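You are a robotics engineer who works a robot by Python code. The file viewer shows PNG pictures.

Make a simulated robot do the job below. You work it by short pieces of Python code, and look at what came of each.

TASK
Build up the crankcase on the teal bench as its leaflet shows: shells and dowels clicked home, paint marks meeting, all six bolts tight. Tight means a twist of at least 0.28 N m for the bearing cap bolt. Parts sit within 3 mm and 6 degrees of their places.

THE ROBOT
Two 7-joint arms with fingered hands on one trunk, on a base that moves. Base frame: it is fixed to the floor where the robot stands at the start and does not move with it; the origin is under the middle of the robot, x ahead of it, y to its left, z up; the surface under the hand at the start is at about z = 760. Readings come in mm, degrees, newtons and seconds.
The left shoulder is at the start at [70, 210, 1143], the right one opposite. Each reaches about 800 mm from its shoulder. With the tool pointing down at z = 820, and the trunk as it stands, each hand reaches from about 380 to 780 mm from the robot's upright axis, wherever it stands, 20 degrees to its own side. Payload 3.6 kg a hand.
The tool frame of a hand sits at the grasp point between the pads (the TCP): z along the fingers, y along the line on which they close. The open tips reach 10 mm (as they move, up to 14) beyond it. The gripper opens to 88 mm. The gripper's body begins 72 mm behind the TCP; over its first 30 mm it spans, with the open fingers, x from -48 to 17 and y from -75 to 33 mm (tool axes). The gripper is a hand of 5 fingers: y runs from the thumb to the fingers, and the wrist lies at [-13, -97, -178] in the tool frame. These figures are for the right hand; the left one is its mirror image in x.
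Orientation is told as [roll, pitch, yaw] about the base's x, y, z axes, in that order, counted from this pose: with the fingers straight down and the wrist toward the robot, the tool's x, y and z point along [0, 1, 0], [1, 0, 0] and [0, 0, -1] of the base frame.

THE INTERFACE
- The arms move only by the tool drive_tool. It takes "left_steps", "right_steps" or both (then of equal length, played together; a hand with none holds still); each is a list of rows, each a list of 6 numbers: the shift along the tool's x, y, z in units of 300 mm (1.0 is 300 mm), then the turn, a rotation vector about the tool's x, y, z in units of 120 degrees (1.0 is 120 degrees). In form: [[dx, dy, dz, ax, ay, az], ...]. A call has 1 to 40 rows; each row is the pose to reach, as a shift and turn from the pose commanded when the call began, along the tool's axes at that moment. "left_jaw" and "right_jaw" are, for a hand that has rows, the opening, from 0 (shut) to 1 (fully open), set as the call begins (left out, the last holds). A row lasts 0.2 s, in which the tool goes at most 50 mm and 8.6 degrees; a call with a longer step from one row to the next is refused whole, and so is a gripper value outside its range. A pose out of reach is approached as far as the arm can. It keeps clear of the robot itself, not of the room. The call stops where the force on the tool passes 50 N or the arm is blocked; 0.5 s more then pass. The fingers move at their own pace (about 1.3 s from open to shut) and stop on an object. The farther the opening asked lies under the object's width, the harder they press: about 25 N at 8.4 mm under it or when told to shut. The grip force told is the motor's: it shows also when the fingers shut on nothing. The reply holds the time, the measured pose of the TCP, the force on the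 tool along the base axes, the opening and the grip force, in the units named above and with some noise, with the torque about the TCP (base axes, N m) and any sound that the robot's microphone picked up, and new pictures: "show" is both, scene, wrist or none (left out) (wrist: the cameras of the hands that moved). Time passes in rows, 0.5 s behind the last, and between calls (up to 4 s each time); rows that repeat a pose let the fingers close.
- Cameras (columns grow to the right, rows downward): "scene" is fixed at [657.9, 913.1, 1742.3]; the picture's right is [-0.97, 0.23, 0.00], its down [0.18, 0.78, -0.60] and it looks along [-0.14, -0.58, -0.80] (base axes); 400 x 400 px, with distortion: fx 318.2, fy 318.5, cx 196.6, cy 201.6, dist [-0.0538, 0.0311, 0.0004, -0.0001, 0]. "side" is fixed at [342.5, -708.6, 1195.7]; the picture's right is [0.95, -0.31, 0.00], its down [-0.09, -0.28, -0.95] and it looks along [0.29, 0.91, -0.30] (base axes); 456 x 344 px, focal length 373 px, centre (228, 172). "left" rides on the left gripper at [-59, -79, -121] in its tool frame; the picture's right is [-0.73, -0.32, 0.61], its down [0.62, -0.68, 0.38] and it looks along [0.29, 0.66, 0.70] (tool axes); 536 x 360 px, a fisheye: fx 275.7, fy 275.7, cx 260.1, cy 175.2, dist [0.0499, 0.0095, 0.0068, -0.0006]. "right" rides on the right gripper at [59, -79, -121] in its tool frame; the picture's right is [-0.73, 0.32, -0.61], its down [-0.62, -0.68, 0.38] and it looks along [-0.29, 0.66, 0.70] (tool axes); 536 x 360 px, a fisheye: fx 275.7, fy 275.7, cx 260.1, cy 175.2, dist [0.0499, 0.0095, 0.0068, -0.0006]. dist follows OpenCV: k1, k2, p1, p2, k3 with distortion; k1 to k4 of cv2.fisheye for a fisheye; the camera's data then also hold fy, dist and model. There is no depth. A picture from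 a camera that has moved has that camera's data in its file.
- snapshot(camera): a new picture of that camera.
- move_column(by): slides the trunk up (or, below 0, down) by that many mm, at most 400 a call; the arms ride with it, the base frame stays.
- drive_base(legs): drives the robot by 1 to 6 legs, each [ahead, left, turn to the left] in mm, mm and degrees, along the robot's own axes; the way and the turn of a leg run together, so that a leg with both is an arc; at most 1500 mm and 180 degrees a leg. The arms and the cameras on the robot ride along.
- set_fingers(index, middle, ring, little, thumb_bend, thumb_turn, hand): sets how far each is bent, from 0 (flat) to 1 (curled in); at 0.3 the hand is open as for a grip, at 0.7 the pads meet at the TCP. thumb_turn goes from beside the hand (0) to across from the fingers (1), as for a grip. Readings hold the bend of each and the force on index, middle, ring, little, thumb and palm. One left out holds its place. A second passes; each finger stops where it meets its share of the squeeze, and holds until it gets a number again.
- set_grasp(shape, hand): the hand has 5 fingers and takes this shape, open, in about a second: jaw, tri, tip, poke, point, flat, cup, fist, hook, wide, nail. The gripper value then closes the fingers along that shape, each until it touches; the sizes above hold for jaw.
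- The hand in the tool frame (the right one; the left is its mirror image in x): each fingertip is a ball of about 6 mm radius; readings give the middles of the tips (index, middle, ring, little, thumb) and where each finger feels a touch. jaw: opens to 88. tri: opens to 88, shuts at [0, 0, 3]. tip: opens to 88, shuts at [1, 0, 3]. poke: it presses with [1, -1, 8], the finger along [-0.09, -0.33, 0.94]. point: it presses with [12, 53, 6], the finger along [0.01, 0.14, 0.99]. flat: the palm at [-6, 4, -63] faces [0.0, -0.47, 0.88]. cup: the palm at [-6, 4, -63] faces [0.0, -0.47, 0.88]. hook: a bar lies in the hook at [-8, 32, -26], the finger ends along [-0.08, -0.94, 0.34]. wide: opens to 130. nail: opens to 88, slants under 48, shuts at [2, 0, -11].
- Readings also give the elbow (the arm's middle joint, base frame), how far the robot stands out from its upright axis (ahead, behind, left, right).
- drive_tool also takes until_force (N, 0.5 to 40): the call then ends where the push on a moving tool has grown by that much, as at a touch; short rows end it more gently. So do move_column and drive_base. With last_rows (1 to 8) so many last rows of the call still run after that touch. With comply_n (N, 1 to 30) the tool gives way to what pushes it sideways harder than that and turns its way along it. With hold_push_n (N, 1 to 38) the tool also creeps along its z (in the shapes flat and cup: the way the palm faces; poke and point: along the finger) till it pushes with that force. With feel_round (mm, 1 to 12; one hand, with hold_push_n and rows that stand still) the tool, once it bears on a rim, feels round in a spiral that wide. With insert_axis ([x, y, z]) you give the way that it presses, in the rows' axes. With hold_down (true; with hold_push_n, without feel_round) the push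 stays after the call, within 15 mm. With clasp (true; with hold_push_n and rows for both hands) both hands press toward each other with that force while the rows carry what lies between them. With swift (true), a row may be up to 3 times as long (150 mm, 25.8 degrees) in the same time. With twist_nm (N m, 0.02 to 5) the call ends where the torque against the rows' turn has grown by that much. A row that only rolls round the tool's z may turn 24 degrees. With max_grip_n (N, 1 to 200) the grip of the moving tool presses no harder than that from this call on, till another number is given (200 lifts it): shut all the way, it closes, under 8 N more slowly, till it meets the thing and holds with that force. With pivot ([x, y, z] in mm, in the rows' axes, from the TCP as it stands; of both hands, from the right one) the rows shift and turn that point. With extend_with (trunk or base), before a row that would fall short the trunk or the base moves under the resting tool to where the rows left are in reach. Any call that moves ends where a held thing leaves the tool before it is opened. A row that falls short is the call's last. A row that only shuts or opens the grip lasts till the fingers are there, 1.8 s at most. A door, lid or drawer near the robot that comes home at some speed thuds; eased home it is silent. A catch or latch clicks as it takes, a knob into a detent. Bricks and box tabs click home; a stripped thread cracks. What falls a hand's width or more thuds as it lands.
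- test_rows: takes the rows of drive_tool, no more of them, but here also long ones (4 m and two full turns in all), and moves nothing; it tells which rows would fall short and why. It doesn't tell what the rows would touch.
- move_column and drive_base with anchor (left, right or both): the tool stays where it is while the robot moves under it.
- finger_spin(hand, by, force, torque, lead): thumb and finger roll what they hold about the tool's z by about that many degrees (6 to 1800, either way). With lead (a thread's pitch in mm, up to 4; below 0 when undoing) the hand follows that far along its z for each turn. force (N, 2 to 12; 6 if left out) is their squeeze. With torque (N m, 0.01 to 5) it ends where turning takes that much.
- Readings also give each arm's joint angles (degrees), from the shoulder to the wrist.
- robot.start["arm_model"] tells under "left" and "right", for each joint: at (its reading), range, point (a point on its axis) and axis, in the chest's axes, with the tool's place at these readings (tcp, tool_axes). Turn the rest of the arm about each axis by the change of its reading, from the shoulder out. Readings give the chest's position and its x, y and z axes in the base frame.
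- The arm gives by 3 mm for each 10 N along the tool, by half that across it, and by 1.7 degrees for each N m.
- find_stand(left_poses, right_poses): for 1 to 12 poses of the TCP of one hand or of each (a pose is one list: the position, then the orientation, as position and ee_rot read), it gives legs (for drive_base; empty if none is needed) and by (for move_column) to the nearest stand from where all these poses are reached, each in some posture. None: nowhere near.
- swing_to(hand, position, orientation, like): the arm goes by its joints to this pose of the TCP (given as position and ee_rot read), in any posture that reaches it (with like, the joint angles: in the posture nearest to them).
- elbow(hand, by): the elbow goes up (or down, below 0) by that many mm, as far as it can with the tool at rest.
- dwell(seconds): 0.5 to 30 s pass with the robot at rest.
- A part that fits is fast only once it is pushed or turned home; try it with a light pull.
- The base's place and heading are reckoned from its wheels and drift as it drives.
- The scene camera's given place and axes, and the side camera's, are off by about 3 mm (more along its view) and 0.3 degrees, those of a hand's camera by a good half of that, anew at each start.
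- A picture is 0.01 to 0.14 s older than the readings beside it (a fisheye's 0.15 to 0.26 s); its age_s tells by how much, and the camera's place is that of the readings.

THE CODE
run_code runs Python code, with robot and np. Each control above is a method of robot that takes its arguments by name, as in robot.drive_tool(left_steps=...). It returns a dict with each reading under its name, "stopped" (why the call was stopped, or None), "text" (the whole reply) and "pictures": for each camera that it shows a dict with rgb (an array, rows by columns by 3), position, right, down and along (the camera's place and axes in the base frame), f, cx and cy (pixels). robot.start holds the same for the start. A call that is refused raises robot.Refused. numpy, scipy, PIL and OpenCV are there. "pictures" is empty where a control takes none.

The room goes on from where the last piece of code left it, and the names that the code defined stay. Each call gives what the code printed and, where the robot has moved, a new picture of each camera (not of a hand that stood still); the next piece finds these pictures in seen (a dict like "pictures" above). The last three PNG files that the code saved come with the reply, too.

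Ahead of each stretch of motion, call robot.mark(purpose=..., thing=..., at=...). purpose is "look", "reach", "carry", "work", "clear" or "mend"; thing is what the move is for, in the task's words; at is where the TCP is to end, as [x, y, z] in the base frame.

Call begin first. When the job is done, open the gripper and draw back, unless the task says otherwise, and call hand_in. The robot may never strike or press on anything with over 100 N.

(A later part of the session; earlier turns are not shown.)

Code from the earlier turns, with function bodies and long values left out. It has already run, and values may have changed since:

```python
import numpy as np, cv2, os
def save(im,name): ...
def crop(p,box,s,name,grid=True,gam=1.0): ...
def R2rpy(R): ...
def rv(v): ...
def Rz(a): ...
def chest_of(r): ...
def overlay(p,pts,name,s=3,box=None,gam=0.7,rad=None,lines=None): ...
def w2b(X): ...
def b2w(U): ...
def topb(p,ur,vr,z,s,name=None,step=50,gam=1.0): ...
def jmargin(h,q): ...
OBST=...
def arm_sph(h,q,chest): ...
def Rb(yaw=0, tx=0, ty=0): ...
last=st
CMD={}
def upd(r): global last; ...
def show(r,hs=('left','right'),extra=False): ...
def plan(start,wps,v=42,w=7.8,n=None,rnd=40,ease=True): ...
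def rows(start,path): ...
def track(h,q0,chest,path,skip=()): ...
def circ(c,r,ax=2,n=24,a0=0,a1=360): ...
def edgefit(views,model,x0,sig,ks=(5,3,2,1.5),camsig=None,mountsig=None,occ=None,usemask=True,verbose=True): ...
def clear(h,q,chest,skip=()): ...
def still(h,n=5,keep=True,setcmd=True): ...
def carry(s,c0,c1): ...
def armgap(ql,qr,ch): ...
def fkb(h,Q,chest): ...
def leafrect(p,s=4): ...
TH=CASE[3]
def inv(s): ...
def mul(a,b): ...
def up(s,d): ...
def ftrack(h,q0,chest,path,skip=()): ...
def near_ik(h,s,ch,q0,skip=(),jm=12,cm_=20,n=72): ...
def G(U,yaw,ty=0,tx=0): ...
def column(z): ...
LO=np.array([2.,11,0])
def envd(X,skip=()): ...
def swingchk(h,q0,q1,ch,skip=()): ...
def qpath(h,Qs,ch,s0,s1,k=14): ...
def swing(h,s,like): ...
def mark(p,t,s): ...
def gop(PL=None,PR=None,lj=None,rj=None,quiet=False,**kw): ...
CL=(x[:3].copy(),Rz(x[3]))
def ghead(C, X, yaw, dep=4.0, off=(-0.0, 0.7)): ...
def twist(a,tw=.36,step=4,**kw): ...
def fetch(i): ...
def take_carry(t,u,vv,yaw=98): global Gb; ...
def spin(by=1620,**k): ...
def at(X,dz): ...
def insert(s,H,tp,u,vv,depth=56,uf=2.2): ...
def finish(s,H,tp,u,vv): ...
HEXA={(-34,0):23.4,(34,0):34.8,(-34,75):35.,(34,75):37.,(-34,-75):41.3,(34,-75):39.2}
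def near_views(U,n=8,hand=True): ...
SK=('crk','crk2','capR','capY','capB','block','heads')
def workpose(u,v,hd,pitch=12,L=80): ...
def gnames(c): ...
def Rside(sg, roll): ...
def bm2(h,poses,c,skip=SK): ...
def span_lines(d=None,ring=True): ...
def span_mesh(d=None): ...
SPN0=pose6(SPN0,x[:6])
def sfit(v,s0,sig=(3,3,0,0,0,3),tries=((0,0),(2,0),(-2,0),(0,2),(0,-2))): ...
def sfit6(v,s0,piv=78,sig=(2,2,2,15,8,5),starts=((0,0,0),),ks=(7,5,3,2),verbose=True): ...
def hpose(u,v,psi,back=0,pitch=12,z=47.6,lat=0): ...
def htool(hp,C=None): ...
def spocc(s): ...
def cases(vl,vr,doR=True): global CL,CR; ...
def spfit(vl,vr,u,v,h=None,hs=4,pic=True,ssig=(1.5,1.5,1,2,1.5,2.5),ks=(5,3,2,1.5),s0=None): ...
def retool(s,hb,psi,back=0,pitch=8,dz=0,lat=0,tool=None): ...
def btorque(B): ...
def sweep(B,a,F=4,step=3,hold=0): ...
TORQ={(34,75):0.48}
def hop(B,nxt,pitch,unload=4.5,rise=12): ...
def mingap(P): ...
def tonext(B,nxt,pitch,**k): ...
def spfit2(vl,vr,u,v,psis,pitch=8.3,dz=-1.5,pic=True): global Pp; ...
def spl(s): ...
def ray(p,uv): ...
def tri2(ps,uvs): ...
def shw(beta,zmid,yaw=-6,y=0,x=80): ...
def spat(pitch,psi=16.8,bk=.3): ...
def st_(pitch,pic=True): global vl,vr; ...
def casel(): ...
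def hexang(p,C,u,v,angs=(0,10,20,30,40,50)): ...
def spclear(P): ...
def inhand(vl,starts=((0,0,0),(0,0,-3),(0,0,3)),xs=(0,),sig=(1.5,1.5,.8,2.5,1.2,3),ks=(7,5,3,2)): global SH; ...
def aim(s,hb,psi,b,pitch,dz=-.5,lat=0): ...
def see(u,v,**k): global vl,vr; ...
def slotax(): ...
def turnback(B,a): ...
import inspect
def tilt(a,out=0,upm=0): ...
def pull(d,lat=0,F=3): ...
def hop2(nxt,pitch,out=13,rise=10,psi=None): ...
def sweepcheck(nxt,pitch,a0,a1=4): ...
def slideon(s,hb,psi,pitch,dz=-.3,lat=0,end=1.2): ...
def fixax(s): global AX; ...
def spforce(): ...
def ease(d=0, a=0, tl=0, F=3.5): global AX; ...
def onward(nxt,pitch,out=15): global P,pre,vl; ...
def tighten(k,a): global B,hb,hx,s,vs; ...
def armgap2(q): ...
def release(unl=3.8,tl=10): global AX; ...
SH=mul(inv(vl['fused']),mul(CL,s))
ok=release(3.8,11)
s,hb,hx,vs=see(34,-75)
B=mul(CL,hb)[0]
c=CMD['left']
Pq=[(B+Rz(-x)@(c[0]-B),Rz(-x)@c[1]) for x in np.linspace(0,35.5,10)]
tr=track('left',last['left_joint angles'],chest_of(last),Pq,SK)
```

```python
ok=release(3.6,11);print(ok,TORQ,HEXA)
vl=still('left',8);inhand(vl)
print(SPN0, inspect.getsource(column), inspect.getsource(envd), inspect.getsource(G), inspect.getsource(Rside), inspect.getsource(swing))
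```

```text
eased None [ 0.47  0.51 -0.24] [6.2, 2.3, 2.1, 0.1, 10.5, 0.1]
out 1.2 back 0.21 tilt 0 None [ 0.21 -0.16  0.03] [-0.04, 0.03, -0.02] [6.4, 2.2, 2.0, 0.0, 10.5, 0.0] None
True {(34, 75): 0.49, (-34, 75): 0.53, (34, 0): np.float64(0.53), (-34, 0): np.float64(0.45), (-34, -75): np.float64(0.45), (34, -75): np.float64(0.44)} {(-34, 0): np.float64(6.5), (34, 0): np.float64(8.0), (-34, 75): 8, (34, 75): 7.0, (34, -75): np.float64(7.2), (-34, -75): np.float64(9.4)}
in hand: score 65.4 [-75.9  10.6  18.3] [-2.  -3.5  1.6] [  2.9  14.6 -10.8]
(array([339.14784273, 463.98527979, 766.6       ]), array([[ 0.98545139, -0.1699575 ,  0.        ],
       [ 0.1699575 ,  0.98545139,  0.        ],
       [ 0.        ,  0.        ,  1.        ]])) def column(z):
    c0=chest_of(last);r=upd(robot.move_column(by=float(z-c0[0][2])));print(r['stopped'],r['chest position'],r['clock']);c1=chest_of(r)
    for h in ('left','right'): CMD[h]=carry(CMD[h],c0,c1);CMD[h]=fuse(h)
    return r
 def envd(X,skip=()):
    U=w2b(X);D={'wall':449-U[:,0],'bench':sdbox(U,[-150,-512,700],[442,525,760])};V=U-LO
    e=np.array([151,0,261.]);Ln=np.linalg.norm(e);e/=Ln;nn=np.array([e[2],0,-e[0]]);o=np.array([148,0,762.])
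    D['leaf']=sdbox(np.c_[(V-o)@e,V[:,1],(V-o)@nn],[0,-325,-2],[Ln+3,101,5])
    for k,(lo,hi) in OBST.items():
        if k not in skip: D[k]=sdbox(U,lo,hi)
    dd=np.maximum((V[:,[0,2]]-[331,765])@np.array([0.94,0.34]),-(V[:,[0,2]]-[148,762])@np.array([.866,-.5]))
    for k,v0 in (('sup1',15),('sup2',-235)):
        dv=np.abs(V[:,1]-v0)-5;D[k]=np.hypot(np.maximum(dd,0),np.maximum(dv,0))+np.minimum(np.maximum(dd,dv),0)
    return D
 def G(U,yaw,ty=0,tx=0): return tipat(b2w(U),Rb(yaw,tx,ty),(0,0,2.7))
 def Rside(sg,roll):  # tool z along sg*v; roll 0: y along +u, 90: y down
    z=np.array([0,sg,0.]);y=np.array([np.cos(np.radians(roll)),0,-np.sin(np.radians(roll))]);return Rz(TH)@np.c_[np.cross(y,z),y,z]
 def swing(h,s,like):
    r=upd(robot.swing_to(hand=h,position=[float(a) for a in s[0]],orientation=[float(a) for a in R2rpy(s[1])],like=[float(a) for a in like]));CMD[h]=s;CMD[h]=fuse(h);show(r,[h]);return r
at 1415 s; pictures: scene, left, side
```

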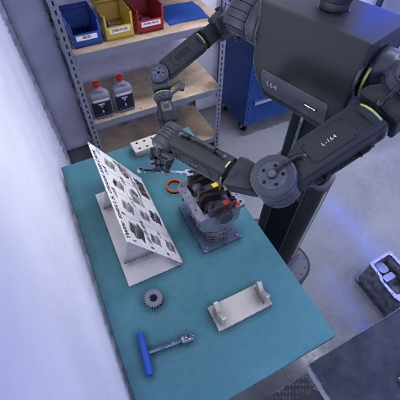

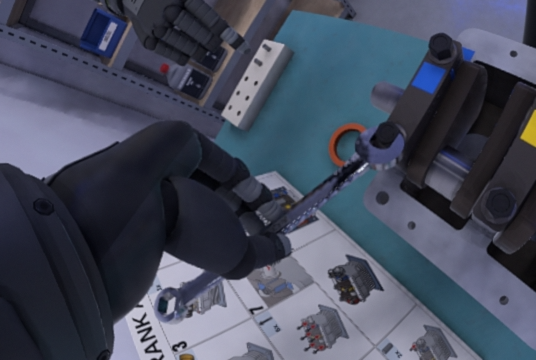

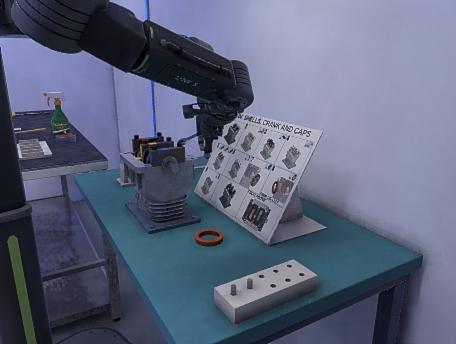

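```python
def sptool(pitch,dz=0):
    # spanner at its old place, tilted up about the head's underside
    s=(SPN0[0]+[0,0,dz],SPN0[1]@rv([0,-pitch,0]));return mul(s,inv(SH))
T1=sptool(14.6,3);print(w2b(T1[0]).round(1),np.round(R2rpy(T1[1]),1))
c=CMD['left'];ch=chest_of(last)
P1=[(c[0]+6*AX,c[1]),(c[0]+14*AX,c[1])]
Hov=up(T1,215)
P1+=plan(P1[-1],[(c[0]+22*AX+[0,0,12],c[1]),(b2w([60,110,1030]),Hov[1]),Hov],42,7.8,None,30,True)
tr=track('left',last['left_joint angles'],ch,P1,SK);print(len(P1),tr,mingap(P1[1:]),spclear(P1[3:]))
qL=tr['q']
for z in (1290,1260,1240,1220):
    ch2=(np.array([ch[0][0],ch[0][1],z]),ch[1]);h2=carry(Hov,ch,ch2)
    print(z,w2b(h2[0]).round(),track('left',qL,ch2,plan(h2,[up(T1,-12)])))
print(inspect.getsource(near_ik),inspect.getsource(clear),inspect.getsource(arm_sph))
```

```text
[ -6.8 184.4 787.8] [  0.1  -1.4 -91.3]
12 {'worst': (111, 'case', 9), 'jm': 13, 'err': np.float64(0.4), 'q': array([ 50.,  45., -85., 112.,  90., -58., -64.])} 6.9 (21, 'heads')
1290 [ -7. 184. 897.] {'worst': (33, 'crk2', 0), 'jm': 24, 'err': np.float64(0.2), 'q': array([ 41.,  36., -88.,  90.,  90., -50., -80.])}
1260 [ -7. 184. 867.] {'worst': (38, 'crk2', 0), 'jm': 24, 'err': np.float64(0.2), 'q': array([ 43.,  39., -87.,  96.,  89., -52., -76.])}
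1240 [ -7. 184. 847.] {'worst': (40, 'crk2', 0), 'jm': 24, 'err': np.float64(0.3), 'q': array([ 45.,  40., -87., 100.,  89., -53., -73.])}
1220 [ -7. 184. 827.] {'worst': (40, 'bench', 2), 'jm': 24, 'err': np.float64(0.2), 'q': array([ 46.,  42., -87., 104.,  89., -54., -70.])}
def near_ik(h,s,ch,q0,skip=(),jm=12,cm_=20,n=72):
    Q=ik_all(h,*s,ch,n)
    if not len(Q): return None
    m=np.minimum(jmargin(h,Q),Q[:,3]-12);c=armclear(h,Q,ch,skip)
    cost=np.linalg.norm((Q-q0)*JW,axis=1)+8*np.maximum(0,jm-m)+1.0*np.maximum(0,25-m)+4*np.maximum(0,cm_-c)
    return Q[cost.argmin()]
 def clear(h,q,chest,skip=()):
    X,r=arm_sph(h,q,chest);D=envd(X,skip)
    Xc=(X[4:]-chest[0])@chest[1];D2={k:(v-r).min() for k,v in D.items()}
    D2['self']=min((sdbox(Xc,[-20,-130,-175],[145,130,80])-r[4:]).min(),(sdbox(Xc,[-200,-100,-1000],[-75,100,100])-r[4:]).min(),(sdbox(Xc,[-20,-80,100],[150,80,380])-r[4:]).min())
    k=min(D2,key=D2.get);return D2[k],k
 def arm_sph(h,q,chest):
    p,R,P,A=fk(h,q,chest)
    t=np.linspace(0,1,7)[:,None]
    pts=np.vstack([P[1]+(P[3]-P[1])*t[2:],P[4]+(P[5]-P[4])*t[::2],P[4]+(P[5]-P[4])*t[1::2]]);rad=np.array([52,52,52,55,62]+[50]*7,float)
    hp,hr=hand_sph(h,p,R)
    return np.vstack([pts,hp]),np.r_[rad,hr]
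at 1415 s; pictures: none, as the robot has not moved
```

```python
OBST['gear']=([257,155,760],[320,217,781])
for z in (1220,1260,1300,1340,1395):
    ch2=(np.array([ch[0][0],ch[0][1],z]),ch[1])
    for yaw in (-20,0,20,40,60):
        s_=G([288.4,185.7,771],yaw);q=near_ik('right',s_,ch2,np.array([59,1,-98,48,29,-57,90.]),skip=('gear','bench'))
        if q is None: print(z,yaw,None);continue
        X,r=arm_sph('right',q,ch2);D=envd(X,('gear',));dd={k:round((v-r).min()) for k,v in D.items() if (v-r).min()<70}
        print(z,yaw,q.round(),round(float(jmargin('right',q))),dd)
```

```text
1220 -20 [  67.   -5. -109.   44.   45.  -68.  108.] 13 {'bench': 41, 'leaf': 43, 'case': 57, 'crk': 64, 'twr': 63, 'capR': 66, 'capY': 65, 'heads': 53}
1220 0 [ 63.   5. -98.  56.  31. -62.  91.] 19 {'bench': 40, 'leaf': 25, 'case': 49, 'crk': 52, 'case2': 64, 'capR': 67, 'capY': 61, 'capB': 51, 'heads': 41, 'sup1': 68}
1220 20 [  64.   11. -100.   62.   33.  -49.   75.] 32 {'bench': 40, 'leaf': 4, 'case': 59, 'crk': 66, 'twr': 62, 'capB': 61, 'heads': 51, 'sup1': 48}
1220 40 [ 62.  14. -96.  61.  43. -37.  47.] 37 {'bench': 40, 'leaf': -16, 'case': 67, 'twr': 54, 'capB': 62, 'heads': 53, 'sup1': 23}
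1220 60 [ 59.  15. -86.  55.  66. -33.   0.] 38 {'bench': 40, 'leaf': -41, 'case': 64, 'crk': 60, 'crk2': 67, 'twr': 49, 'capB': 50, 'heads': 41, 'sup1': -1}
1260 -20 [ 57. -11. -95.  26.  30. -62. 100.] 12 {'bench': 40, 'leaf': 43, 'case': 47, 'crk': 45, 'twr': 63, 'case2': 62, 'capR': 45, 'capY': 55, 'heads': 38}
1260 0 [ 58.   0. -98.  45.  28. -55.  90.] 23 {'bench': 40, 'leaf': 25, 'case': 48, 'crk': 56, 'case2': 63, 'capR': 60, 'capY': 58, 'capB': 65, 'heads': 52}
1260 20 [  59.    6. -100.   51.   31.  -43.   74.] 29 {'bench': 40, 'leaf': 4, 'case': 57, 'crk': 67, 'twr': 62, 'capY': 69, 'heads': 60, 'sup1': 54}
1260 40 [ 58.  10. -96.  51.  43. -31.  44.] 33 {'bench': 40, 'leaf': -16, 'case': 67, 'twr': 54, 'heads': 59, 'sup1': 29}
1260 60 [ 56.   9. -86.  44.  73. -28. -10.] 32 {'bench': 40, 'leaf': -41, 'case': 70, 'crk': 66, 'twr': 49, 'capB': 61, 'heads': 50, 'sup1': 2}
1300 -20 None
1300 0 [ 53.  -9. -97.  24.  28. -44.  86.] 14 {'bench': 40, 'leaf': 25, 'case': 47, 'crk': 49, 'case2': 62, 'capR': 50, 'capY': 58, 'heads': 43}
1300 20 [ 54.  -0. -99.  36.  31. -35.  71.] 23 {'bench': 40, 'leaf': 4, 'case': 55, 'crk': 63, 'twr': 62, 'case2': 70, 'capR': 67, 'capY': 64, 'heads': 58, 'sup1': 64}
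1300 40 [ 54.   3. -95.  35.  48. -23.  34.] 26 {'bench': 40, 'leaf': -16, 'case': 66, 'twr': 54, 'heads': 64, 'sup1': 34}
1300 60 [ 51.  -2. -76.  20.  87. -26. -39.] 18 {'bench': 40, 'leaf': -41, 'case': 68, 'crk': 64, 'twr': 49, 'capY': 64, 'heads': 57, 'sup1': 10}
1340 -20 None
1340 0 None
1340 20 None
1340 40 None
1340 60 None
1395 -20 None
1395 0 None
1395 20 None
1395 40 None
1395 60 None
at 1415 s; pictures: none, as the robot has not moved
```

```python
ch=chest_of(last);ch2=(np.array([ch[0][0],ch[0][1],1260.]),ch[1])
W1=G([30,-215,1150],55)
PR1=plan(CMD['right'],[W1],n=len(P1))
trR=track('right',last['right_joint angles'],ch,PR1);print(trR)
def simboth(PL,PR,qL,qR,ch_,sk=()):
    n=max(len(PL),len(PR));PL=list(PL)+[PL[-1]]*(n-len(PL));PR=list(PR)+[PR[-1]]*(n-len(PR));g=[]
    for a,b in zip(PL,PR):
        qL=track('left',qL,ch_,[a],sk)['q'];qR=track('right',qR,ch_,[b],sk)['q'];g.append(round(float(armgap(qL,qR,ch_))))
    return g,qL,qR
print(simboth(P1,PR1,last['left_joint angles'],last['right_joint angles'],ch))
W1b=carry(W1,ch,ch2)
PR2=plan(W1b,[G([80,0,1085],30),G([215,200,1020],0),G([288.4,187,880],0)],rnd=60)
t2=track('right',trR['q'],ch2,PR2);print(len(PR2),t2)
t3=track('right',t2['q'],ch2,plan(PR2[-1],[G([288.4,185.7,771],0)]),('gear',));print(t3)
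q=trR['q']
for p_ in PR2[::2]:
    t=track('right',q,ch2,[p_]);q=t['q'];print(w2b(p_[0]).round(),t)
```

```text
{'worst': (122, 'crk2', 0), 'jm': 0, 'err': np.float64(25.2), 'q': array([-65.,  43.,  61., 144.,  87., -66., -28.])}
([102, 107, 113, 144, 170, 205, 227, 263, 287, 319, 351, 364], array([ 51.,  45., -85., 112.,  90., -57., -64.]), array([-64.,  43.,  60., 144.,  87., -67., -28.]))
17 {'worst': (25, 'wall', 16), 'jm': 0, 'err': np.float64(336.6), 'q': array([-66., 147.,  48.,  94.,  50., -59., 126.])}
{'worst': (7, 'wall', 4), 'jm': 0, 'err': np.float64(447.3), 'q': array([-66., 147.,  40.,  93.,  37., -57., 143.])}
[  34. -196. 1023.] {'worst': (120, 'crk2', 0), 'jm': 0, 'err': np.float64(49.9), 'q': array([-65.,  46.,  60., 144.,  83., -64., -19.])}
[  52. -122. 1048.] {'worst': (140, 'leaf', 0), 'jm': 0, 'err': np.float64(130.7), 'q': array([-64.,  65.,  56., 144.,  64., -62.,  21.])}
[  69.  -47. 1072.] {'worst': (127, 'leaf', 0), 'jm': 0, 'err': np.float64(133.9), 'q': array([-62.,  99.,  58., 144.,  54., -67.,  67.])}
[  99.   27. 1077.] {'worst': (104, 'self', 0), 'jm': 0, 'err': np.float64(29.0), 'q': array([-63., 132.,  62., 144.,  54., -72.,  97.])}
[ 142.   92. 1058.] {'worst': (130, 'leaf', 0), 'jm': 0, 'err': np.float64(23.8), 'q': array([-66., 147.,  62., 131.,  56., -73., 108.])}
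[ 185.  156. 1037.] {'worst': (74, 'sup1', 0), 'jm': 0, 'err': np.float64(147.1), 'q': array([-66., 147.,  63., 115.,  60., -75., 114.])}
[232. 195. 989.] {'worst': (78, 'sup1', 0), 'jm': 0, 'err': np.float64(246.3), 'q': array([-66., 147.,  59., 103.,  59., -71., 119.])}
[270. 190. 918.] {'worst': (47, 'wall', 0), 'jm': 0, 'err': np.float64(303.2), 'q': array([-66., 147.,  51.,  97.,  53., -63., 123.])}
[288. 187. 883.] {'worst': (25, 'wall', 0), 'jm': 0, 'err': np.float64(336.6), 'q': array([-66., 147.,  48.,  94.,  50., -59., 126.])}
at 1415 s; pictures: none, as the robot has not moved
```

```python
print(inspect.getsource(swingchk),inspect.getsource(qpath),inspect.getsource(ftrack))
for chx,nm in ((ch,1395),(ch2,1260)):
    q0=np.array(last['right_joint angles']);c0=CMD['right']
    if nm==1260: q0=near_ik('right',c0,ch2,q0);print('anchored',q0.round())
    PR2=plan(c0,[G([130,-150,1060],45),G([160,20,1080],20),G([230,200,1040],0)],rnd=60)
    q=q0
    for p_ in PR2[1::2]:
        t=track('right',q,chx,[p_]);q=t['q'];print(nm,w2b(p_[0]).round(),t)
    if nm==1395: print(robot.test_rows(right_steps=rows(c0,PR2))['text'])
```

```text
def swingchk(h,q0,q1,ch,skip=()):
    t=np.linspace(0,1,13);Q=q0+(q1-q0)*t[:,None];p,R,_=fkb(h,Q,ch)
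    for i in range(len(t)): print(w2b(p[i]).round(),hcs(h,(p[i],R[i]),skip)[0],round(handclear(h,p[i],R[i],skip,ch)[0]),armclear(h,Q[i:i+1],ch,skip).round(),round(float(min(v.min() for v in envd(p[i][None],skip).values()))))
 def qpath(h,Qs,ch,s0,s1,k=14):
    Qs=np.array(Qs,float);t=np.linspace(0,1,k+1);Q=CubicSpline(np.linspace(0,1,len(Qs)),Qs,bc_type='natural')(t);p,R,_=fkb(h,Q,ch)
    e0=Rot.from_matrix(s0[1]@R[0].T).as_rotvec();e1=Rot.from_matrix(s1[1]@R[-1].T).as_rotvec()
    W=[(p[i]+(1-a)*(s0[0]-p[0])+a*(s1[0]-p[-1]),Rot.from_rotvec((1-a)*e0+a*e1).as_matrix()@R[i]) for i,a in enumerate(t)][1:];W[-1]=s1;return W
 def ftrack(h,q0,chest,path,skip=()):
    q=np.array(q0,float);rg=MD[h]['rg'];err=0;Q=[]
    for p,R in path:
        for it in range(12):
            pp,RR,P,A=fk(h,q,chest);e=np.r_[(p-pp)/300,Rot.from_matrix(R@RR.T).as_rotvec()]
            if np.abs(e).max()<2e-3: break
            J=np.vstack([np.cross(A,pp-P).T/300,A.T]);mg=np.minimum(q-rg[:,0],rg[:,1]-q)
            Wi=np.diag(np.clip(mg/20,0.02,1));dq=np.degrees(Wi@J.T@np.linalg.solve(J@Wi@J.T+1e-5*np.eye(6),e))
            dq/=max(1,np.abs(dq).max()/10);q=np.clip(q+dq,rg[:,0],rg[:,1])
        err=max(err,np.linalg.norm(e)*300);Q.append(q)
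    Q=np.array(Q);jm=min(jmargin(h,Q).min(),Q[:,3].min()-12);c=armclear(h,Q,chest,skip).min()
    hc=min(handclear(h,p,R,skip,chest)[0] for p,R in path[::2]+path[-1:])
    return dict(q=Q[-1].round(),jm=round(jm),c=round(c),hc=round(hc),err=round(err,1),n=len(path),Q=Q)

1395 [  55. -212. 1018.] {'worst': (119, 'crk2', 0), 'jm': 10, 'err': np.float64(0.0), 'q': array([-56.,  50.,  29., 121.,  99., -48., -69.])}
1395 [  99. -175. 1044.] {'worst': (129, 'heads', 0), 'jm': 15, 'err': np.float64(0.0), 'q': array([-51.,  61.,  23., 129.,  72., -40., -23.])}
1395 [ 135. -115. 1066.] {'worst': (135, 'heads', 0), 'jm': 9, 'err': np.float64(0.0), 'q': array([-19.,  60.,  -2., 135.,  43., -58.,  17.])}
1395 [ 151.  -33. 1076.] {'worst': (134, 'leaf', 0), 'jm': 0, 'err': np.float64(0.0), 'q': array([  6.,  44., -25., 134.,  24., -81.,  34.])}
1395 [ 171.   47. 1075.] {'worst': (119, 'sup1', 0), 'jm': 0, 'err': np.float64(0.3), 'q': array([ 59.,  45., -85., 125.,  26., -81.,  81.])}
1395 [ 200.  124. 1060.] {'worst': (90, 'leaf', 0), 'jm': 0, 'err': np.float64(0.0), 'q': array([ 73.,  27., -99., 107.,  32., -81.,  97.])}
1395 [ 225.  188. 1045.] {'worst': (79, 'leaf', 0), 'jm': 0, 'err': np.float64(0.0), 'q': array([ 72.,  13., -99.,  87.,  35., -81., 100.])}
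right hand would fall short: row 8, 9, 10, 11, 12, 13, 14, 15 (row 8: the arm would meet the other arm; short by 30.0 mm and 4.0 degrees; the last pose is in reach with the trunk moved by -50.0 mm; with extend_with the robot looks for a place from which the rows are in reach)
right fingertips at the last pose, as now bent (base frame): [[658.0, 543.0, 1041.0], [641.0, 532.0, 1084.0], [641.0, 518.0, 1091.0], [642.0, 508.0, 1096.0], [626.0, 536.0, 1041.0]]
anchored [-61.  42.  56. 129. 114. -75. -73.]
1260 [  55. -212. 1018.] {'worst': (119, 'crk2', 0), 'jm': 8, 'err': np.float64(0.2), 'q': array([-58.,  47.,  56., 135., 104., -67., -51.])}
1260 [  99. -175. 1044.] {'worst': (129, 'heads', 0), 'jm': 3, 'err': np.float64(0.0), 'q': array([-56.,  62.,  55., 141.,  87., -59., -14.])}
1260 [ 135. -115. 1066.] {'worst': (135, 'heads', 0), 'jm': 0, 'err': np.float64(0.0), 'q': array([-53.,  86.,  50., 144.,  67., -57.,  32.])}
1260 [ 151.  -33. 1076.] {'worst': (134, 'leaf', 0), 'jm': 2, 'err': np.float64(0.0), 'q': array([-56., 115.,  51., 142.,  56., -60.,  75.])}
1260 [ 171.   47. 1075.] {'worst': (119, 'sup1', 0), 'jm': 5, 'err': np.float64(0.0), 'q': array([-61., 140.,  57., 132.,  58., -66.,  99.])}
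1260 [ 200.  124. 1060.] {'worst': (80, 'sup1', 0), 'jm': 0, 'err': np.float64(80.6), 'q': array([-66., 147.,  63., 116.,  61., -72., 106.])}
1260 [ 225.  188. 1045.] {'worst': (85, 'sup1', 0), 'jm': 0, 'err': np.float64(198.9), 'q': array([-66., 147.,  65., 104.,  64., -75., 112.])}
at 1415 s; pictures: scene, side
```

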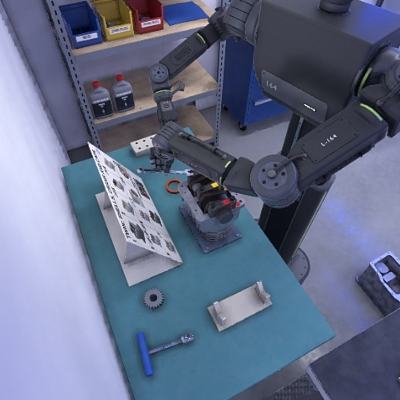

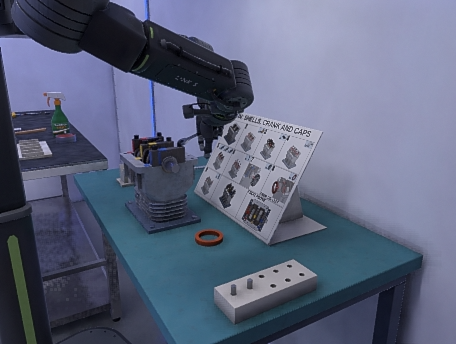

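```python
q0=np.array(last['right_joint angles']);c0=CMD['right']
for ty in (25,-25): print(ty,(Rz(-TH)@Rb(0,0,ty))[:,2].round(2))
res=[]
for U,yaw,ty in (([150,-170,1120],30,-25),([150,-170,1120],30,25),([170,-150,1150],20,-35),([170,-150,1150],20,35),([160,-130,1170],10,-40),([160,-130,1170],10,40)):
    W1=G(U,yaw,ty);Pa=plan(c0,[W1],rnd=60);a=ftrack('right',q0,ch,Pa)
    W1b=carry(W1,ch,ch2);Pb=plan(W1b,[G([170,40,1075],10,ty),G([240,200,1020],0,ty*.6),G([288.4,187,880],0)],rnd=60);b=ftrack('right',a['Q'][-1],ch2,Pb)
    print(U,yaw,ty,{k:v for k,v in a.items() if k!='Q'},{k:v for k,v in b.items() if k!='Q'})
```

```text
25 [-0.    0.42 -0.91]
-25 [ 0.   -0.42 -0.91]
[150, -170, 1120] 30 -25 {'q': array([-17.,  63.,  -3., 144.,  19., -81.,  27.]), 'jm': 0, 'c': 147, 'hc': 120, 'err': np.float64(19.5), 'n': 10} {'q': array([  73.,    9., -103.,   69.,   40.,  -68.,   95.]), 'jm': 0, 'c': 80, 'hc': 26, 'err': np.float64(20.3), 'n': 15}
[150, -170, 1120] 30 25 {'q': array([-56.,  74.,  38., 123.,  94., -41.,   5.]), 'jm': 10, 'c': 254, 'hc': 122, 'err': np.float64(0.7), 'n': 9} {'q': array([-66., 147.,  48.,  94.,  50., -59., 126.]), 'jm': 0, 'c': 96, 'hc': 26, 'err': np.float64(336.6), 'n': 15}
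[170, -150, 1150] 20 -35 {'q': array([ 122.,   55., -147.,  144.,   31.,  -81.,   83.]), 'jm': 0, 'c': 121, 'hc': 120, 'err': np.float64(46.3), 'n': 11} {'q': array([  89.,    0., -132.,   69.,   60.,  -54.,  109.]), 'jm': 0, 'c': 82, 'hc': 26, 'err': np.float64(45.1), 'n': 14}
[170, -150, 1150] 20 35 {'q': array([-56.,  76.,  41., 123.,  98., -35.,  18.]), 'jm': 10, 'c': 252, 'hc': 122, 'err': np.float64(0.6), 'n': 10} {'q': array([-66., 147.,  48.,  94.,  50., -59., 126.]), 'jm': 0, 'c': 96, 'hc': 25, 'err': np.float64(336.6), 'n': 14}
[160, -130, 1170] 10 -40 {'q': array([ 129.,   29., -147.,  142.,   53.,  -81.,  103.]), 'jm': 0, 'c': 104, 'hc': 96, 'err': np.float64(73.4), 'n': 13} {'q': array([  91.,   -1., -135.,   69.,   62.,  -52.,  110.]), 'jm': 0, 'c': 82, 'hc': 26, 'err': np.float64(48.4), 'n': 14}
[160, -130, 1170] 10 40 {'q': array([-59.,  72.,  44., 132.,  82., -33.,  43.]), 'jm': 6, 'c': 250, 'hc': 122, 'err': np.float64(0.6), 'n': 12} {'q': array([-66., 147.,  48.,  94.,  50., -59., 126.]), 'jm': 0, 'c': 96, 'hc': 24, 'err': np.float64(336.6), 'n': 14}
at 1415 s; pictures: none, as the robot has not moved
```

```python
for tx in (25,-25): print(tx,(Rz(-TH)@Rb(0,tx,0))[:,2].round(2))
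sg=1 if (Rz(-TH)@Rb(0,25,0))[0,2]>0 else -1
for U,yaw,tx in (([150,-170,1100],40,25),([170,-150,1120],30,35),([170,-130,1140],20,40),([160,-130,1170],20,50),([150,-150,1110],20,45)):
    W1=G(U,yaw,0,sg*tx);Pa=plan(c0,[W1],rnd=60);a=ftrack('right',q0,ch,Pa)
    W1b=carry(W1,ch,ch2);Pb=plan(W1b,[G([180,40,1065],10,0,sg*tx),G([250,200,1010],0,0,sg*tx*.6),G([288.4,187,880],0)],rnd=60);b=ftrack('right',a['Q'][-1],ch2,Pb)
    print(U,yaw,tx,{k:v for k,v in a.items() if k!='Q'},{k:v for k,v in b.items() if k!='Q'})
```

```text
25 [-0.42  0.   -0.91]
-25 [ 0.42 -0.   -0.91]
[150, -170, 1100] 40 25 {'q': array([-50.,  49.,  29., 132.,  69., -27., -19.]), 'jm': 10, 'c': 229, 'hc': 122, 'err': np.float64(1.0), 'n': 7} {'q': array([ 29., -20., -14.,  69., -31., -73.,  37.]), 'jm': 0, 'c': -25, 'hc': 26, 'err': np.float64(31.0), 'n': 15}
[170, -150, 1120] 30 35 {'q': array([-38.,  31.,  24., 135.,  52., -30., -13.]), 'jm': 9, 'c': 190, 'hc': 122, 'err': np.float64(0.9), 'n': 9} {'q': array([ 29., -23.,  -9.,  69., -35., -71.,  34.]), 'jm': 0, 'c': -20, 'hc': 26, 'err': np.float64(26.6), 'n': 14}
[170, -130, 1140] 20 40 {'q': array([-31.,  11.,  21., 142.,  35., -38., -13.]), 'jm': 2, 'c': 117, 'hc': 121, 'err': np.float64(0.8), 'n': 10} {'q': array([ 29., -23.,  -9.,  69., -35., -71.,  34.]), 'jm': 0, 'c': -20, 'hc': 26, 'err': np.float64(27.5), 'n': 13}
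[160, -130, 1170] 20 50 {'q': array([-35.,   7.,  23., 144.,  47., -27., -26.]), 'jm': 0, 'c': 98, 'hc': 111, 'err': np.float64(0.7), 'n': 11} {'q': array([ 29., -23.,  -9.,  69., -35., -71.,  34.]), 'jm': 0, 'c': -19, 'hc': 26, 'err': np.float64(26.0), 'n': 14}
[150, -150, 1110] 20 45 {'q': array([-41.,  10.,  22., 136.,  56., -21., -34.]), 'jm': 8, 'c': 114, 'hc': 121, 'err': np.float64(0.6), 'n': 11} {'q': array([ 29., -23.,  -9.,  69., -35., -71.,  34.]), 'jm': 0, 'c': -20, 'hc': 26, 'err': np.float64(9.7), 'n': 14}
at 1415 s; pictures: none, as the robot has not moved
```

```python
qLh=track('left',last['left_joint angles'],ch,P1,SK)['q']
def swchk(h,q0,q1,chx,qo=None,skip=()):
    t=np.linspace(0,1,13);Q=q0+(q1-q0)*t[:,None];p,R,_=fkb(h,Q,chx)
    for i in range(len(t)):
        c_,k_=clear(h,Q[i],chx,skip);d=p[i]-p[0];e=(p[-1]-p[0]);e/=np.linalg.norm(e)
        print(w2b(p[i]).round(),'off line',round(np.linalg.norm(d-(d@e)*e)),round(c_),k_,'' if qo is None else round(float(armgap(qo,Q[i],chx) if h=='right' else armgap(Q[i],qo,chx))))
GH=G([280,192,900],0);qT=near_ik('right',GH,ch2,np.array([62,3,-98,60,30,-62,92.]));print(qT.round())
swchk('right',q0,qT,ch,qLh)
print(ftrack('right',qT,ch2,plan(GH,[G([288.4,185.7,771],0)]),('gear',)))
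```

```text
[  81.    8. -111.   73.   47.  -68.  100.]
[  20. -241.  998.] off line 0 120 crk2 356
[  18. -190.  969.] off line 43 67 crk2 311
[  20. -129.  951.] off line 80 25 heads 258
[ 24. -63. 943.] off line 112 -2 crk 201
[ 28.   3. 943.] off line 140 -16 heads 145
[ 30.  63. 950.] off line 164 -12 heads 99
[ 33. 114. 957.] off line 185 -6 heads 74
[ 39. 154. 963.] off line 199 35 heads 46
[ 54. 182. 965.] off line 200 71 heads 45
[ 83. 198. 966.] off line 185 101 heads 29
[132. 203. 972.] off line 148 103 leaf 33
[199. 201. 993.] off line 87 73 leaf 54
[ 281.  192. 1040.] off line 0 60 leaf 94
{'q': array([  64.,   -2., -115.,   45.,   40.,  -52.,   98.]), 'jm': 15, 'c': 37, 'hc': 26, 'err': np.float64(0.6), 'n': 5, 'Q': array([[  78.30514531,    7.0529378 , -111.36793237,   70.50515465,
          45.15735059,  -65.8510082 ,  100.00168817],
       [  73.98093857,    4.9376935 , -112.58100855,   64.02498038,
          42.87569781,  -61.8443224 ,  100.01841343],
       [  69.46086919,    2.15197867, -113.78747327,   55.9330791 ,
          41.22599651,  -57.17302769,   99.52521964],
       [  66.00433168,   -0.40960981, -114.46960962,   48.75059901,
          40.58464129,  -53.35609031,   98.50907664],
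       [  64.37605647,   -1.71319433, -114.73084408,   45.15112382,
          40.42608603,  -51.51012893,   97.8635554 ]])}
at 1415 s; pictures: none, as the robot has not moved
```

```python
GH=G([280,192,900],0);GH1=carry(GH,ch2,ch)
for lean in (0,8,14):
    PR2=plan(c0,[G([135,-150,1060],45,0,-lean*.3),G([175,10,1085],20,0,-lean),G([235,160,1065],5,0,-lean),GH1],v=36,rnd=60)
    a=ftrack('right',q0,ch,PR2);print(lean,{k:v for k,v in a.items() if k!='Q'})
    if lean==8: PRs=PR2;Qs=a['Q']
QL=ftrack('left',last['left_joint angles'],ch,P1,SK)['Q']
print(len(P1),len(PRs),[round(float(armgap(QL[min(i+2,len(QL)-1)],Qs[i],ch))) for i in range(len(Qs))])
print(Qs[::3].round())
n=len(PRs);PLs=P1[2:]+[P1[-1]]*(n-len(P1)+2)
print(robot.test_rows(left_steps=rows(CMD['left'],PLs),right_steps=rows(c0,PRs))['text'])
```

```text
0 {'q': array([ 63.,  10., -83.,  73.,  27., -79.,  84.]), 'jm': 0, 'c': 150, 'hc': 59, 'err': np.float64(0.7), 'n': 17}
8 {'q': array([ 65.,  10., -87.,  73.,  30., -77.,  87.]), 'jm': 0, 'c': 123, 'hc': 59, 'err': np.float64(1.0), 'n': 17}
14 {'q': array([ 32., -12., -27.,  73., -21., -81.,  45.]), 'jm': 0, 'c': 54, 'hc': 59, 'err': np.float64(0.7), 'n': 17}
12 17 [111, 114, 119, 133, 151, 169, 183, 181, 168, 147, 120, 93, 67, 51, 60, 81, 88]
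[[ -56.   47.   30.  115.  107.  -57.  -86.]
 [ -50.   60.   23.  129.   72.  -39.  -24.]
 [ -12.   51.   -8.  135.   33.  -64.   22.]
 [  22.   43.  -46.  130.   11.  -81.   54.]
 [  74.   29. -102.  110.   24.  -81.  100.]
 [  66.   12.  -89.   78.   29.  -79.   89.]]
every row is in reach
left fingertips at the last pose, as now bent (base frame): [[409.0, 464.0, 999.0], [423.0, 465.0, 1000.0], [437.0, 467.0, 1003.0], [450.0, 468.0, 1013.0], [414.0, 485.0, 1000.0]]
right fingertips at the last pose, as now bent (base frame): [[709.0, 546.0, 1037.0], [692.0, 535.0, 1079.0], [692.0, 521.0, 1086.0], [693.0, 511.0, 1092.0], [676.0, 539.0, 1036.0]]
at 1415 s; pictures: scene, side
```

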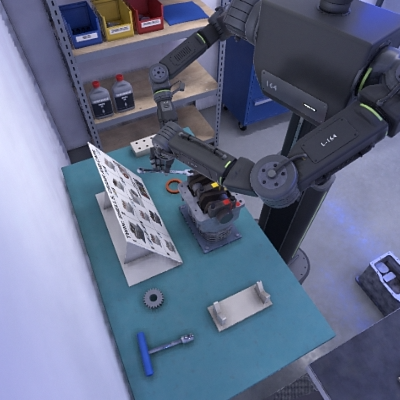

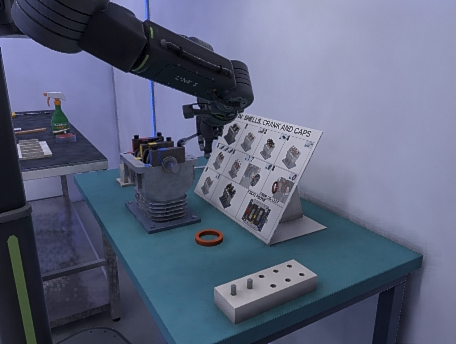

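```python
mark('carry','spanner',P1[-1])
r=gop(PL=P1[:2],until_force=3,quiet=True);print(r['stopped'],r['left_force'])
if not r['stopped']:
    r=gop(PL=P1[2:],PR=PRs)
    print(last['chest position'],armgap(last['left_joint angles'],last['right_joint angles'],chest_of(last)))
```

```text
None [-0.9, -1.3, -1.5]
t 1420.6 stopped: None
left pos [ 414.5  471.8 1002.5] bench [  -7.8  183.  1002.5] rot [0.4, -1.0, -90.7] F [-0.3, -0.3, -0.1] T [0.01, -0.02, -0.02] w 5.4 gf 10.1 ff [6.5, 1.7, 2.5, 0.1, 10.6, 0.0] 
   q [50.4, 44.6, -85.2, 113.5, 87.5, -57.1, -60.9] clear 76.0 heads
right pos [ 693.6  542.7 1039.1] bench [ 280.   192.4 1039.1] rot [0.1, 0.0, 12.4] F [0.6, 0.5, -0.4] T [-0.02, -0.02, 0.0] w 20.7 gf 0.0 ff [0.1, 0.0, 0.1, 0.1, 0.1, 0.0] 
   q [78.9, 9.7, -107.8, 75.5, 43.7, -69.6, 99.6] clear 60.0 leaf
   left_touch : [[-6.4, 5.5, 3.9], [8.2, 2.6, 3.3], [22.5, 0.2, 0.7], None, [1.1, -8.9, 1.4]]
   left joints allow a turn about the tool's z of : [200.0, -100.0]
   right joints allow a turn about the tool's z of : [50.0, -60.0]
[167.8, 268.9, 1396.8] 88.8949480624633
at 1421 s; pictures: scene, right, left, side
```

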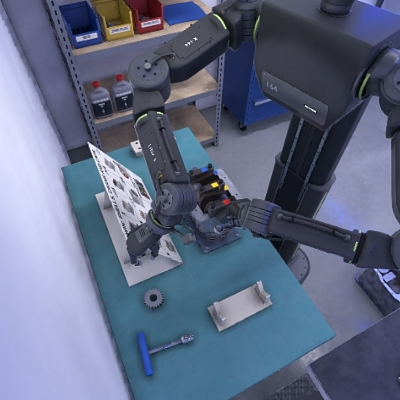

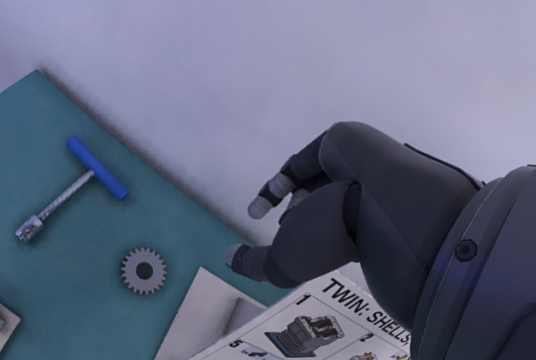

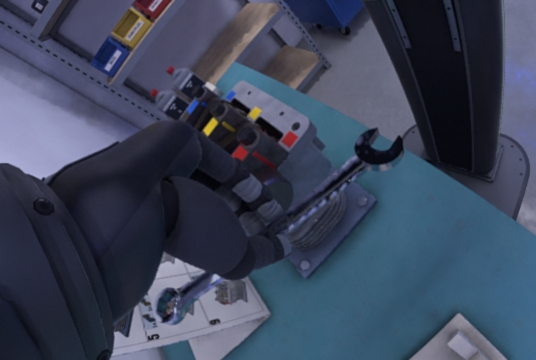

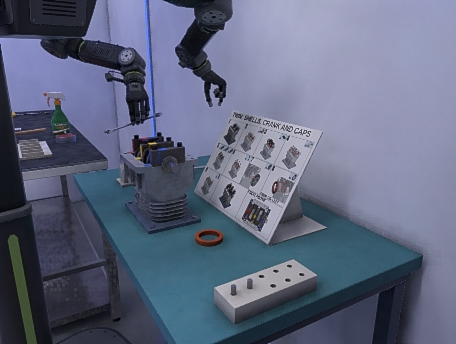

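```python
vr=still('right',6);vg1=vr
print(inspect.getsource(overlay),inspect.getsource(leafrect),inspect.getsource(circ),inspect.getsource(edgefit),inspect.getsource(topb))
X=b2w(np.array([[148,-325,762],[148,101,762],[299,101,1023],[299,-325,1023],[148,-325,762]])+LO)
def dl_(X,n=20): return np.vstack([np.linspace(a,b,n) for a,b in zip(X[:-1],X[1:])])
t=np.linspace(0,2*np.pi,50);Gc=b2w(np.c_[288.4+31.5*np.cos(t),185.7+31.5*np.sin(t),781+0*t])
save(overlay(vr,None,None,2.4,(0,120,536,360),gam=.7,lines=[dl_(X),Gc]),'a.png')
```

```text
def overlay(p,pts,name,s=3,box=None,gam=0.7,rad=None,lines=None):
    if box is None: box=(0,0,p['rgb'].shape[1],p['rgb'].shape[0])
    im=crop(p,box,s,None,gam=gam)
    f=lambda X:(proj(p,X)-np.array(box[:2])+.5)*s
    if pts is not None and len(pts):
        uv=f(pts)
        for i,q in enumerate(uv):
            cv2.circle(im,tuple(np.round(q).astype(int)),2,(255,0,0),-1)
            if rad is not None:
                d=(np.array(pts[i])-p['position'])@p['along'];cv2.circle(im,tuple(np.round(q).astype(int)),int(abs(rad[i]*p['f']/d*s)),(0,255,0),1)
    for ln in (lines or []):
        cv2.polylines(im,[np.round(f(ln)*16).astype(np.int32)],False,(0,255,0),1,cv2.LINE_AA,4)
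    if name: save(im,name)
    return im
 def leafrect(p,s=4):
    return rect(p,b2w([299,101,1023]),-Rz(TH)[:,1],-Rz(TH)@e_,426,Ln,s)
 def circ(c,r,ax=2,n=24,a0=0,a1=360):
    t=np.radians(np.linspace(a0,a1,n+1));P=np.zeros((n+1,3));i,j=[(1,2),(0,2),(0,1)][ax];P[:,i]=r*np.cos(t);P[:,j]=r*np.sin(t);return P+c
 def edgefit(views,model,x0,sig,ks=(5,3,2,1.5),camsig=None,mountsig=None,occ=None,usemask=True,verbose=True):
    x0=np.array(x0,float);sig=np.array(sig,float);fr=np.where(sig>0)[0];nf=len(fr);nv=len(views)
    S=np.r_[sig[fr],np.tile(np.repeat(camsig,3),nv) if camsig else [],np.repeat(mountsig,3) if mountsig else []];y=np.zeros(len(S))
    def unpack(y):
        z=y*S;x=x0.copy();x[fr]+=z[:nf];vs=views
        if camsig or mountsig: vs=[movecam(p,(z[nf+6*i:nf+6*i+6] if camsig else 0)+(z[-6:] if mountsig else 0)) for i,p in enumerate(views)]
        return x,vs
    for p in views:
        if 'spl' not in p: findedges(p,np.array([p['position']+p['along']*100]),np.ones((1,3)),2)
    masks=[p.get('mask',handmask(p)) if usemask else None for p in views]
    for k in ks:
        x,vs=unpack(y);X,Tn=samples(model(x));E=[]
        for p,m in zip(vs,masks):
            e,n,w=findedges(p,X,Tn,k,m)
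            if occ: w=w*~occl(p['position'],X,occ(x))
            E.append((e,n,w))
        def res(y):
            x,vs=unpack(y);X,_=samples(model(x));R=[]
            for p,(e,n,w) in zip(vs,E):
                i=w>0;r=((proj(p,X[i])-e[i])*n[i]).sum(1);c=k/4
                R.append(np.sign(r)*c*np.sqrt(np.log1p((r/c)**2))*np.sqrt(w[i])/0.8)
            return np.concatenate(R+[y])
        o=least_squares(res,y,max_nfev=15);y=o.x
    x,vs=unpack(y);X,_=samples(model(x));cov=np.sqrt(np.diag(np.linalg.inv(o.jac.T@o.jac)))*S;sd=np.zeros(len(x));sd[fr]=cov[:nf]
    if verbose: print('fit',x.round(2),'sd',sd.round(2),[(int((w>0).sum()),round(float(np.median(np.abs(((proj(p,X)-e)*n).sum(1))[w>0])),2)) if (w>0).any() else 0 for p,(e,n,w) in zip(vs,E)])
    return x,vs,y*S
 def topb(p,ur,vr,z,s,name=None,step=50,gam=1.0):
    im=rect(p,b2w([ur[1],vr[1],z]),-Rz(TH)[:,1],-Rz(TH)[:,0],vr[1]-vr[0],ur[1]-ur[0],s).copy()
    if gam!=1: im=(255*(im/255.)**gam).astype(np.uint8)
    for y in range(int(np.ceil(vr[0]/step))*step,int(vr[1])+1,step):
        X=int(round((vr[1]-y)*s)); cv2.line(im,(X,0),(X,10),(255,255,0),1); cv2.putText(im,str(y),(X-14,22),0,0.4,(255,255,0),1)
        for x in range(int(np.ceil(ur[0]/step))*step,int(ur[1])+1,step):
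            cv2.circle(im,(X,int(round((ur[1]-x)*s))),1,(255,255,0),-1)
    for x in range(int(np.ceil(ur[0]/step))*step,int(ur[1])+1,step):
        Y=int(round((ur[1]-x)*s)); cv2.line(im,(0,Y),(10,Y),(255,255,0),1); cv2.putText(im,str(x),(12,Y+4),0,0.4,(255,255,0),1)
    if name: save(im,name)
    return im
at 1421 s; pictures: scene, side, a.png
```

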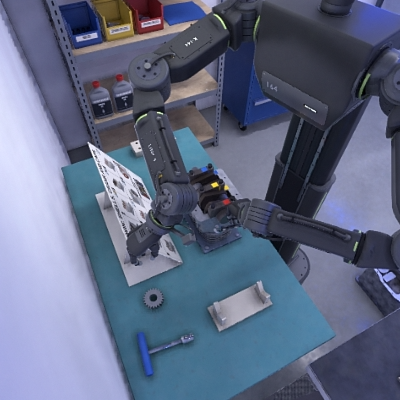

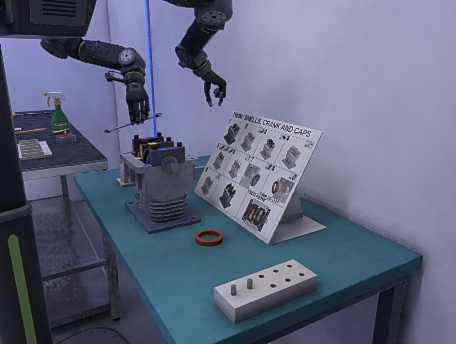

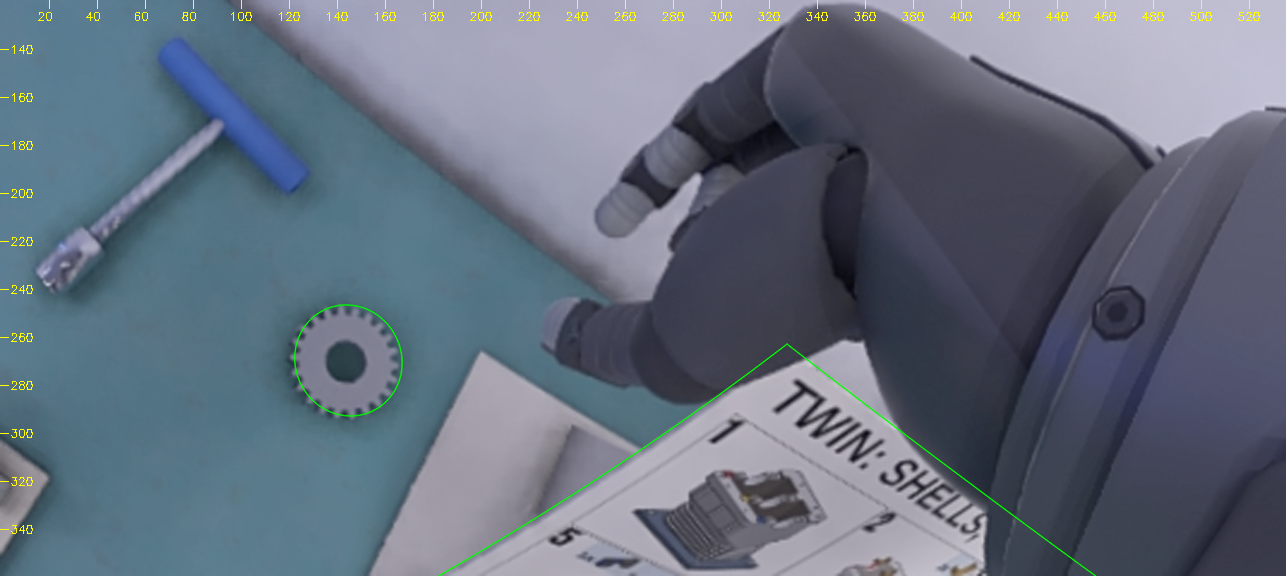

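```python
ch=chest_of(last);ch2=(np.array([ch[0][0],ch[0][1],1262.]),ch[1])
for h in ('left','right'): print(h,[ (round(clear(h,last[h+'_joint angles'],(np.array([ch[0][0],ch[0][1],z]),ch[1]))[0])) for z in (1395,1350,1300,1262)])
mark('reach','gear',carry(CMD['right'],ch,ch2))
upd(robot.set_grasp(shape='jaw',hand='right'))
mark('carry','spanner',carry(CMD['left'],ch,ch2))
column(1262)
vl=still('left',8);inhand(vl);vr=still('right',8);vg2=vr
show(last,['left','right'])
```

```text
left [74, 46, 31, 31]
right [59, 40, 35, 30]
None [167.9, 269.1, 1260.3] 1424.8
in hand: score 85.5 [-74.8  12.7  20.2] [-1.6 -2.9  1.9] [  3.1  15.8 -12.2]
t 1425.3 stopped: None
left pos [413.4 470.5 867.4] bench [ -9.2 182.  867.4] rot [0.4, -1.0, -90.7] F [0.5, -1.2, -0.8] T [-0.01, 0.0, -0.04] w 5.5 gf 9.8 ff [6.5, 1.5, 1.7, 0.0, 9.9, 0.0] 
   q [51.0, 44.6, -85.9, 113.6, 87.8, -56.8, -60.7] clear 30.0 crk2
right pos [693.5 543.1 904.3] bench [280.  192.8 904.3] rot [0.1, 0.0, 12.4] F [0.5, -0.3, 0.7] T [0.0, -0.01, -0.02] w 81.9 gf 0.1 ff [0.0, 0.1, 0.0, 0.1, 0.0, 0.1] 
   q [79.9, 9.5, -109.1, 75.6, 44.7, -69.1, 100.2] clear 30.0 leaf
   left_mean force : [-0.15, -0.12, -0.89]
   left_touch : [[-5.3, 5.4, 4.3], [7.6, 2.2, 3.4], [21.4, 0.3, -0.4], None, [-0.2, -8.9, 3.0]]
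   right_mean force : [-0.19, -0.48, -0.08]
   _dw : True
at 1425 s; pictures: scene, right, left, side
```

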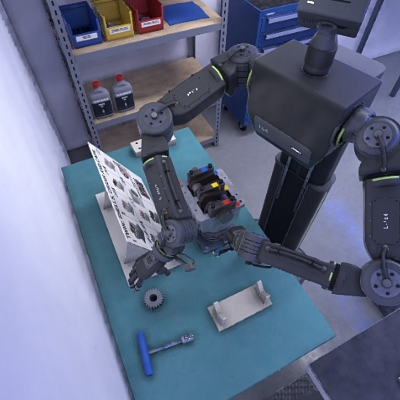

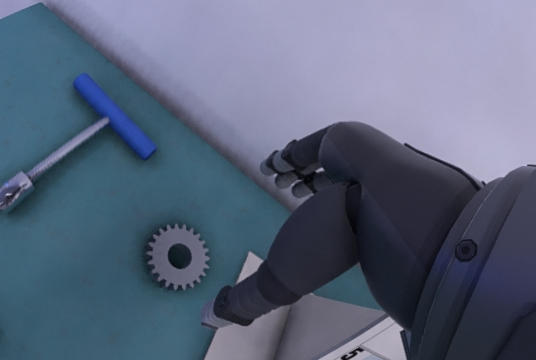

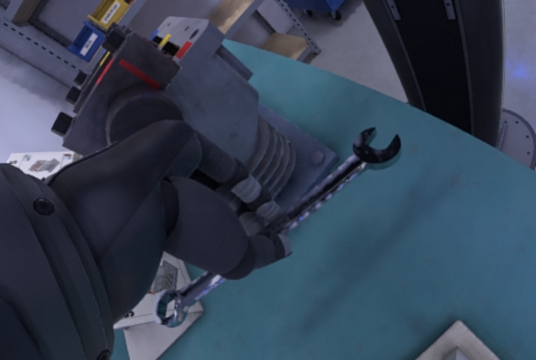

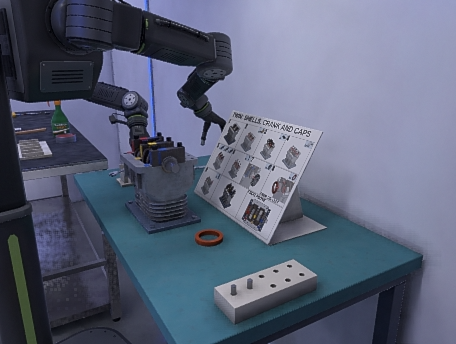

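```python
save(np.hstack([topb(p,(245,335),(140,230),780,7,step=10,gam=.7) for p in (vg1,vg2)]),'a.png')
crop(vg2,(135,210,225,305),9,'b.png',gam=.6);
```

```text
at 1425 s; pictures: a.png, b.png
```

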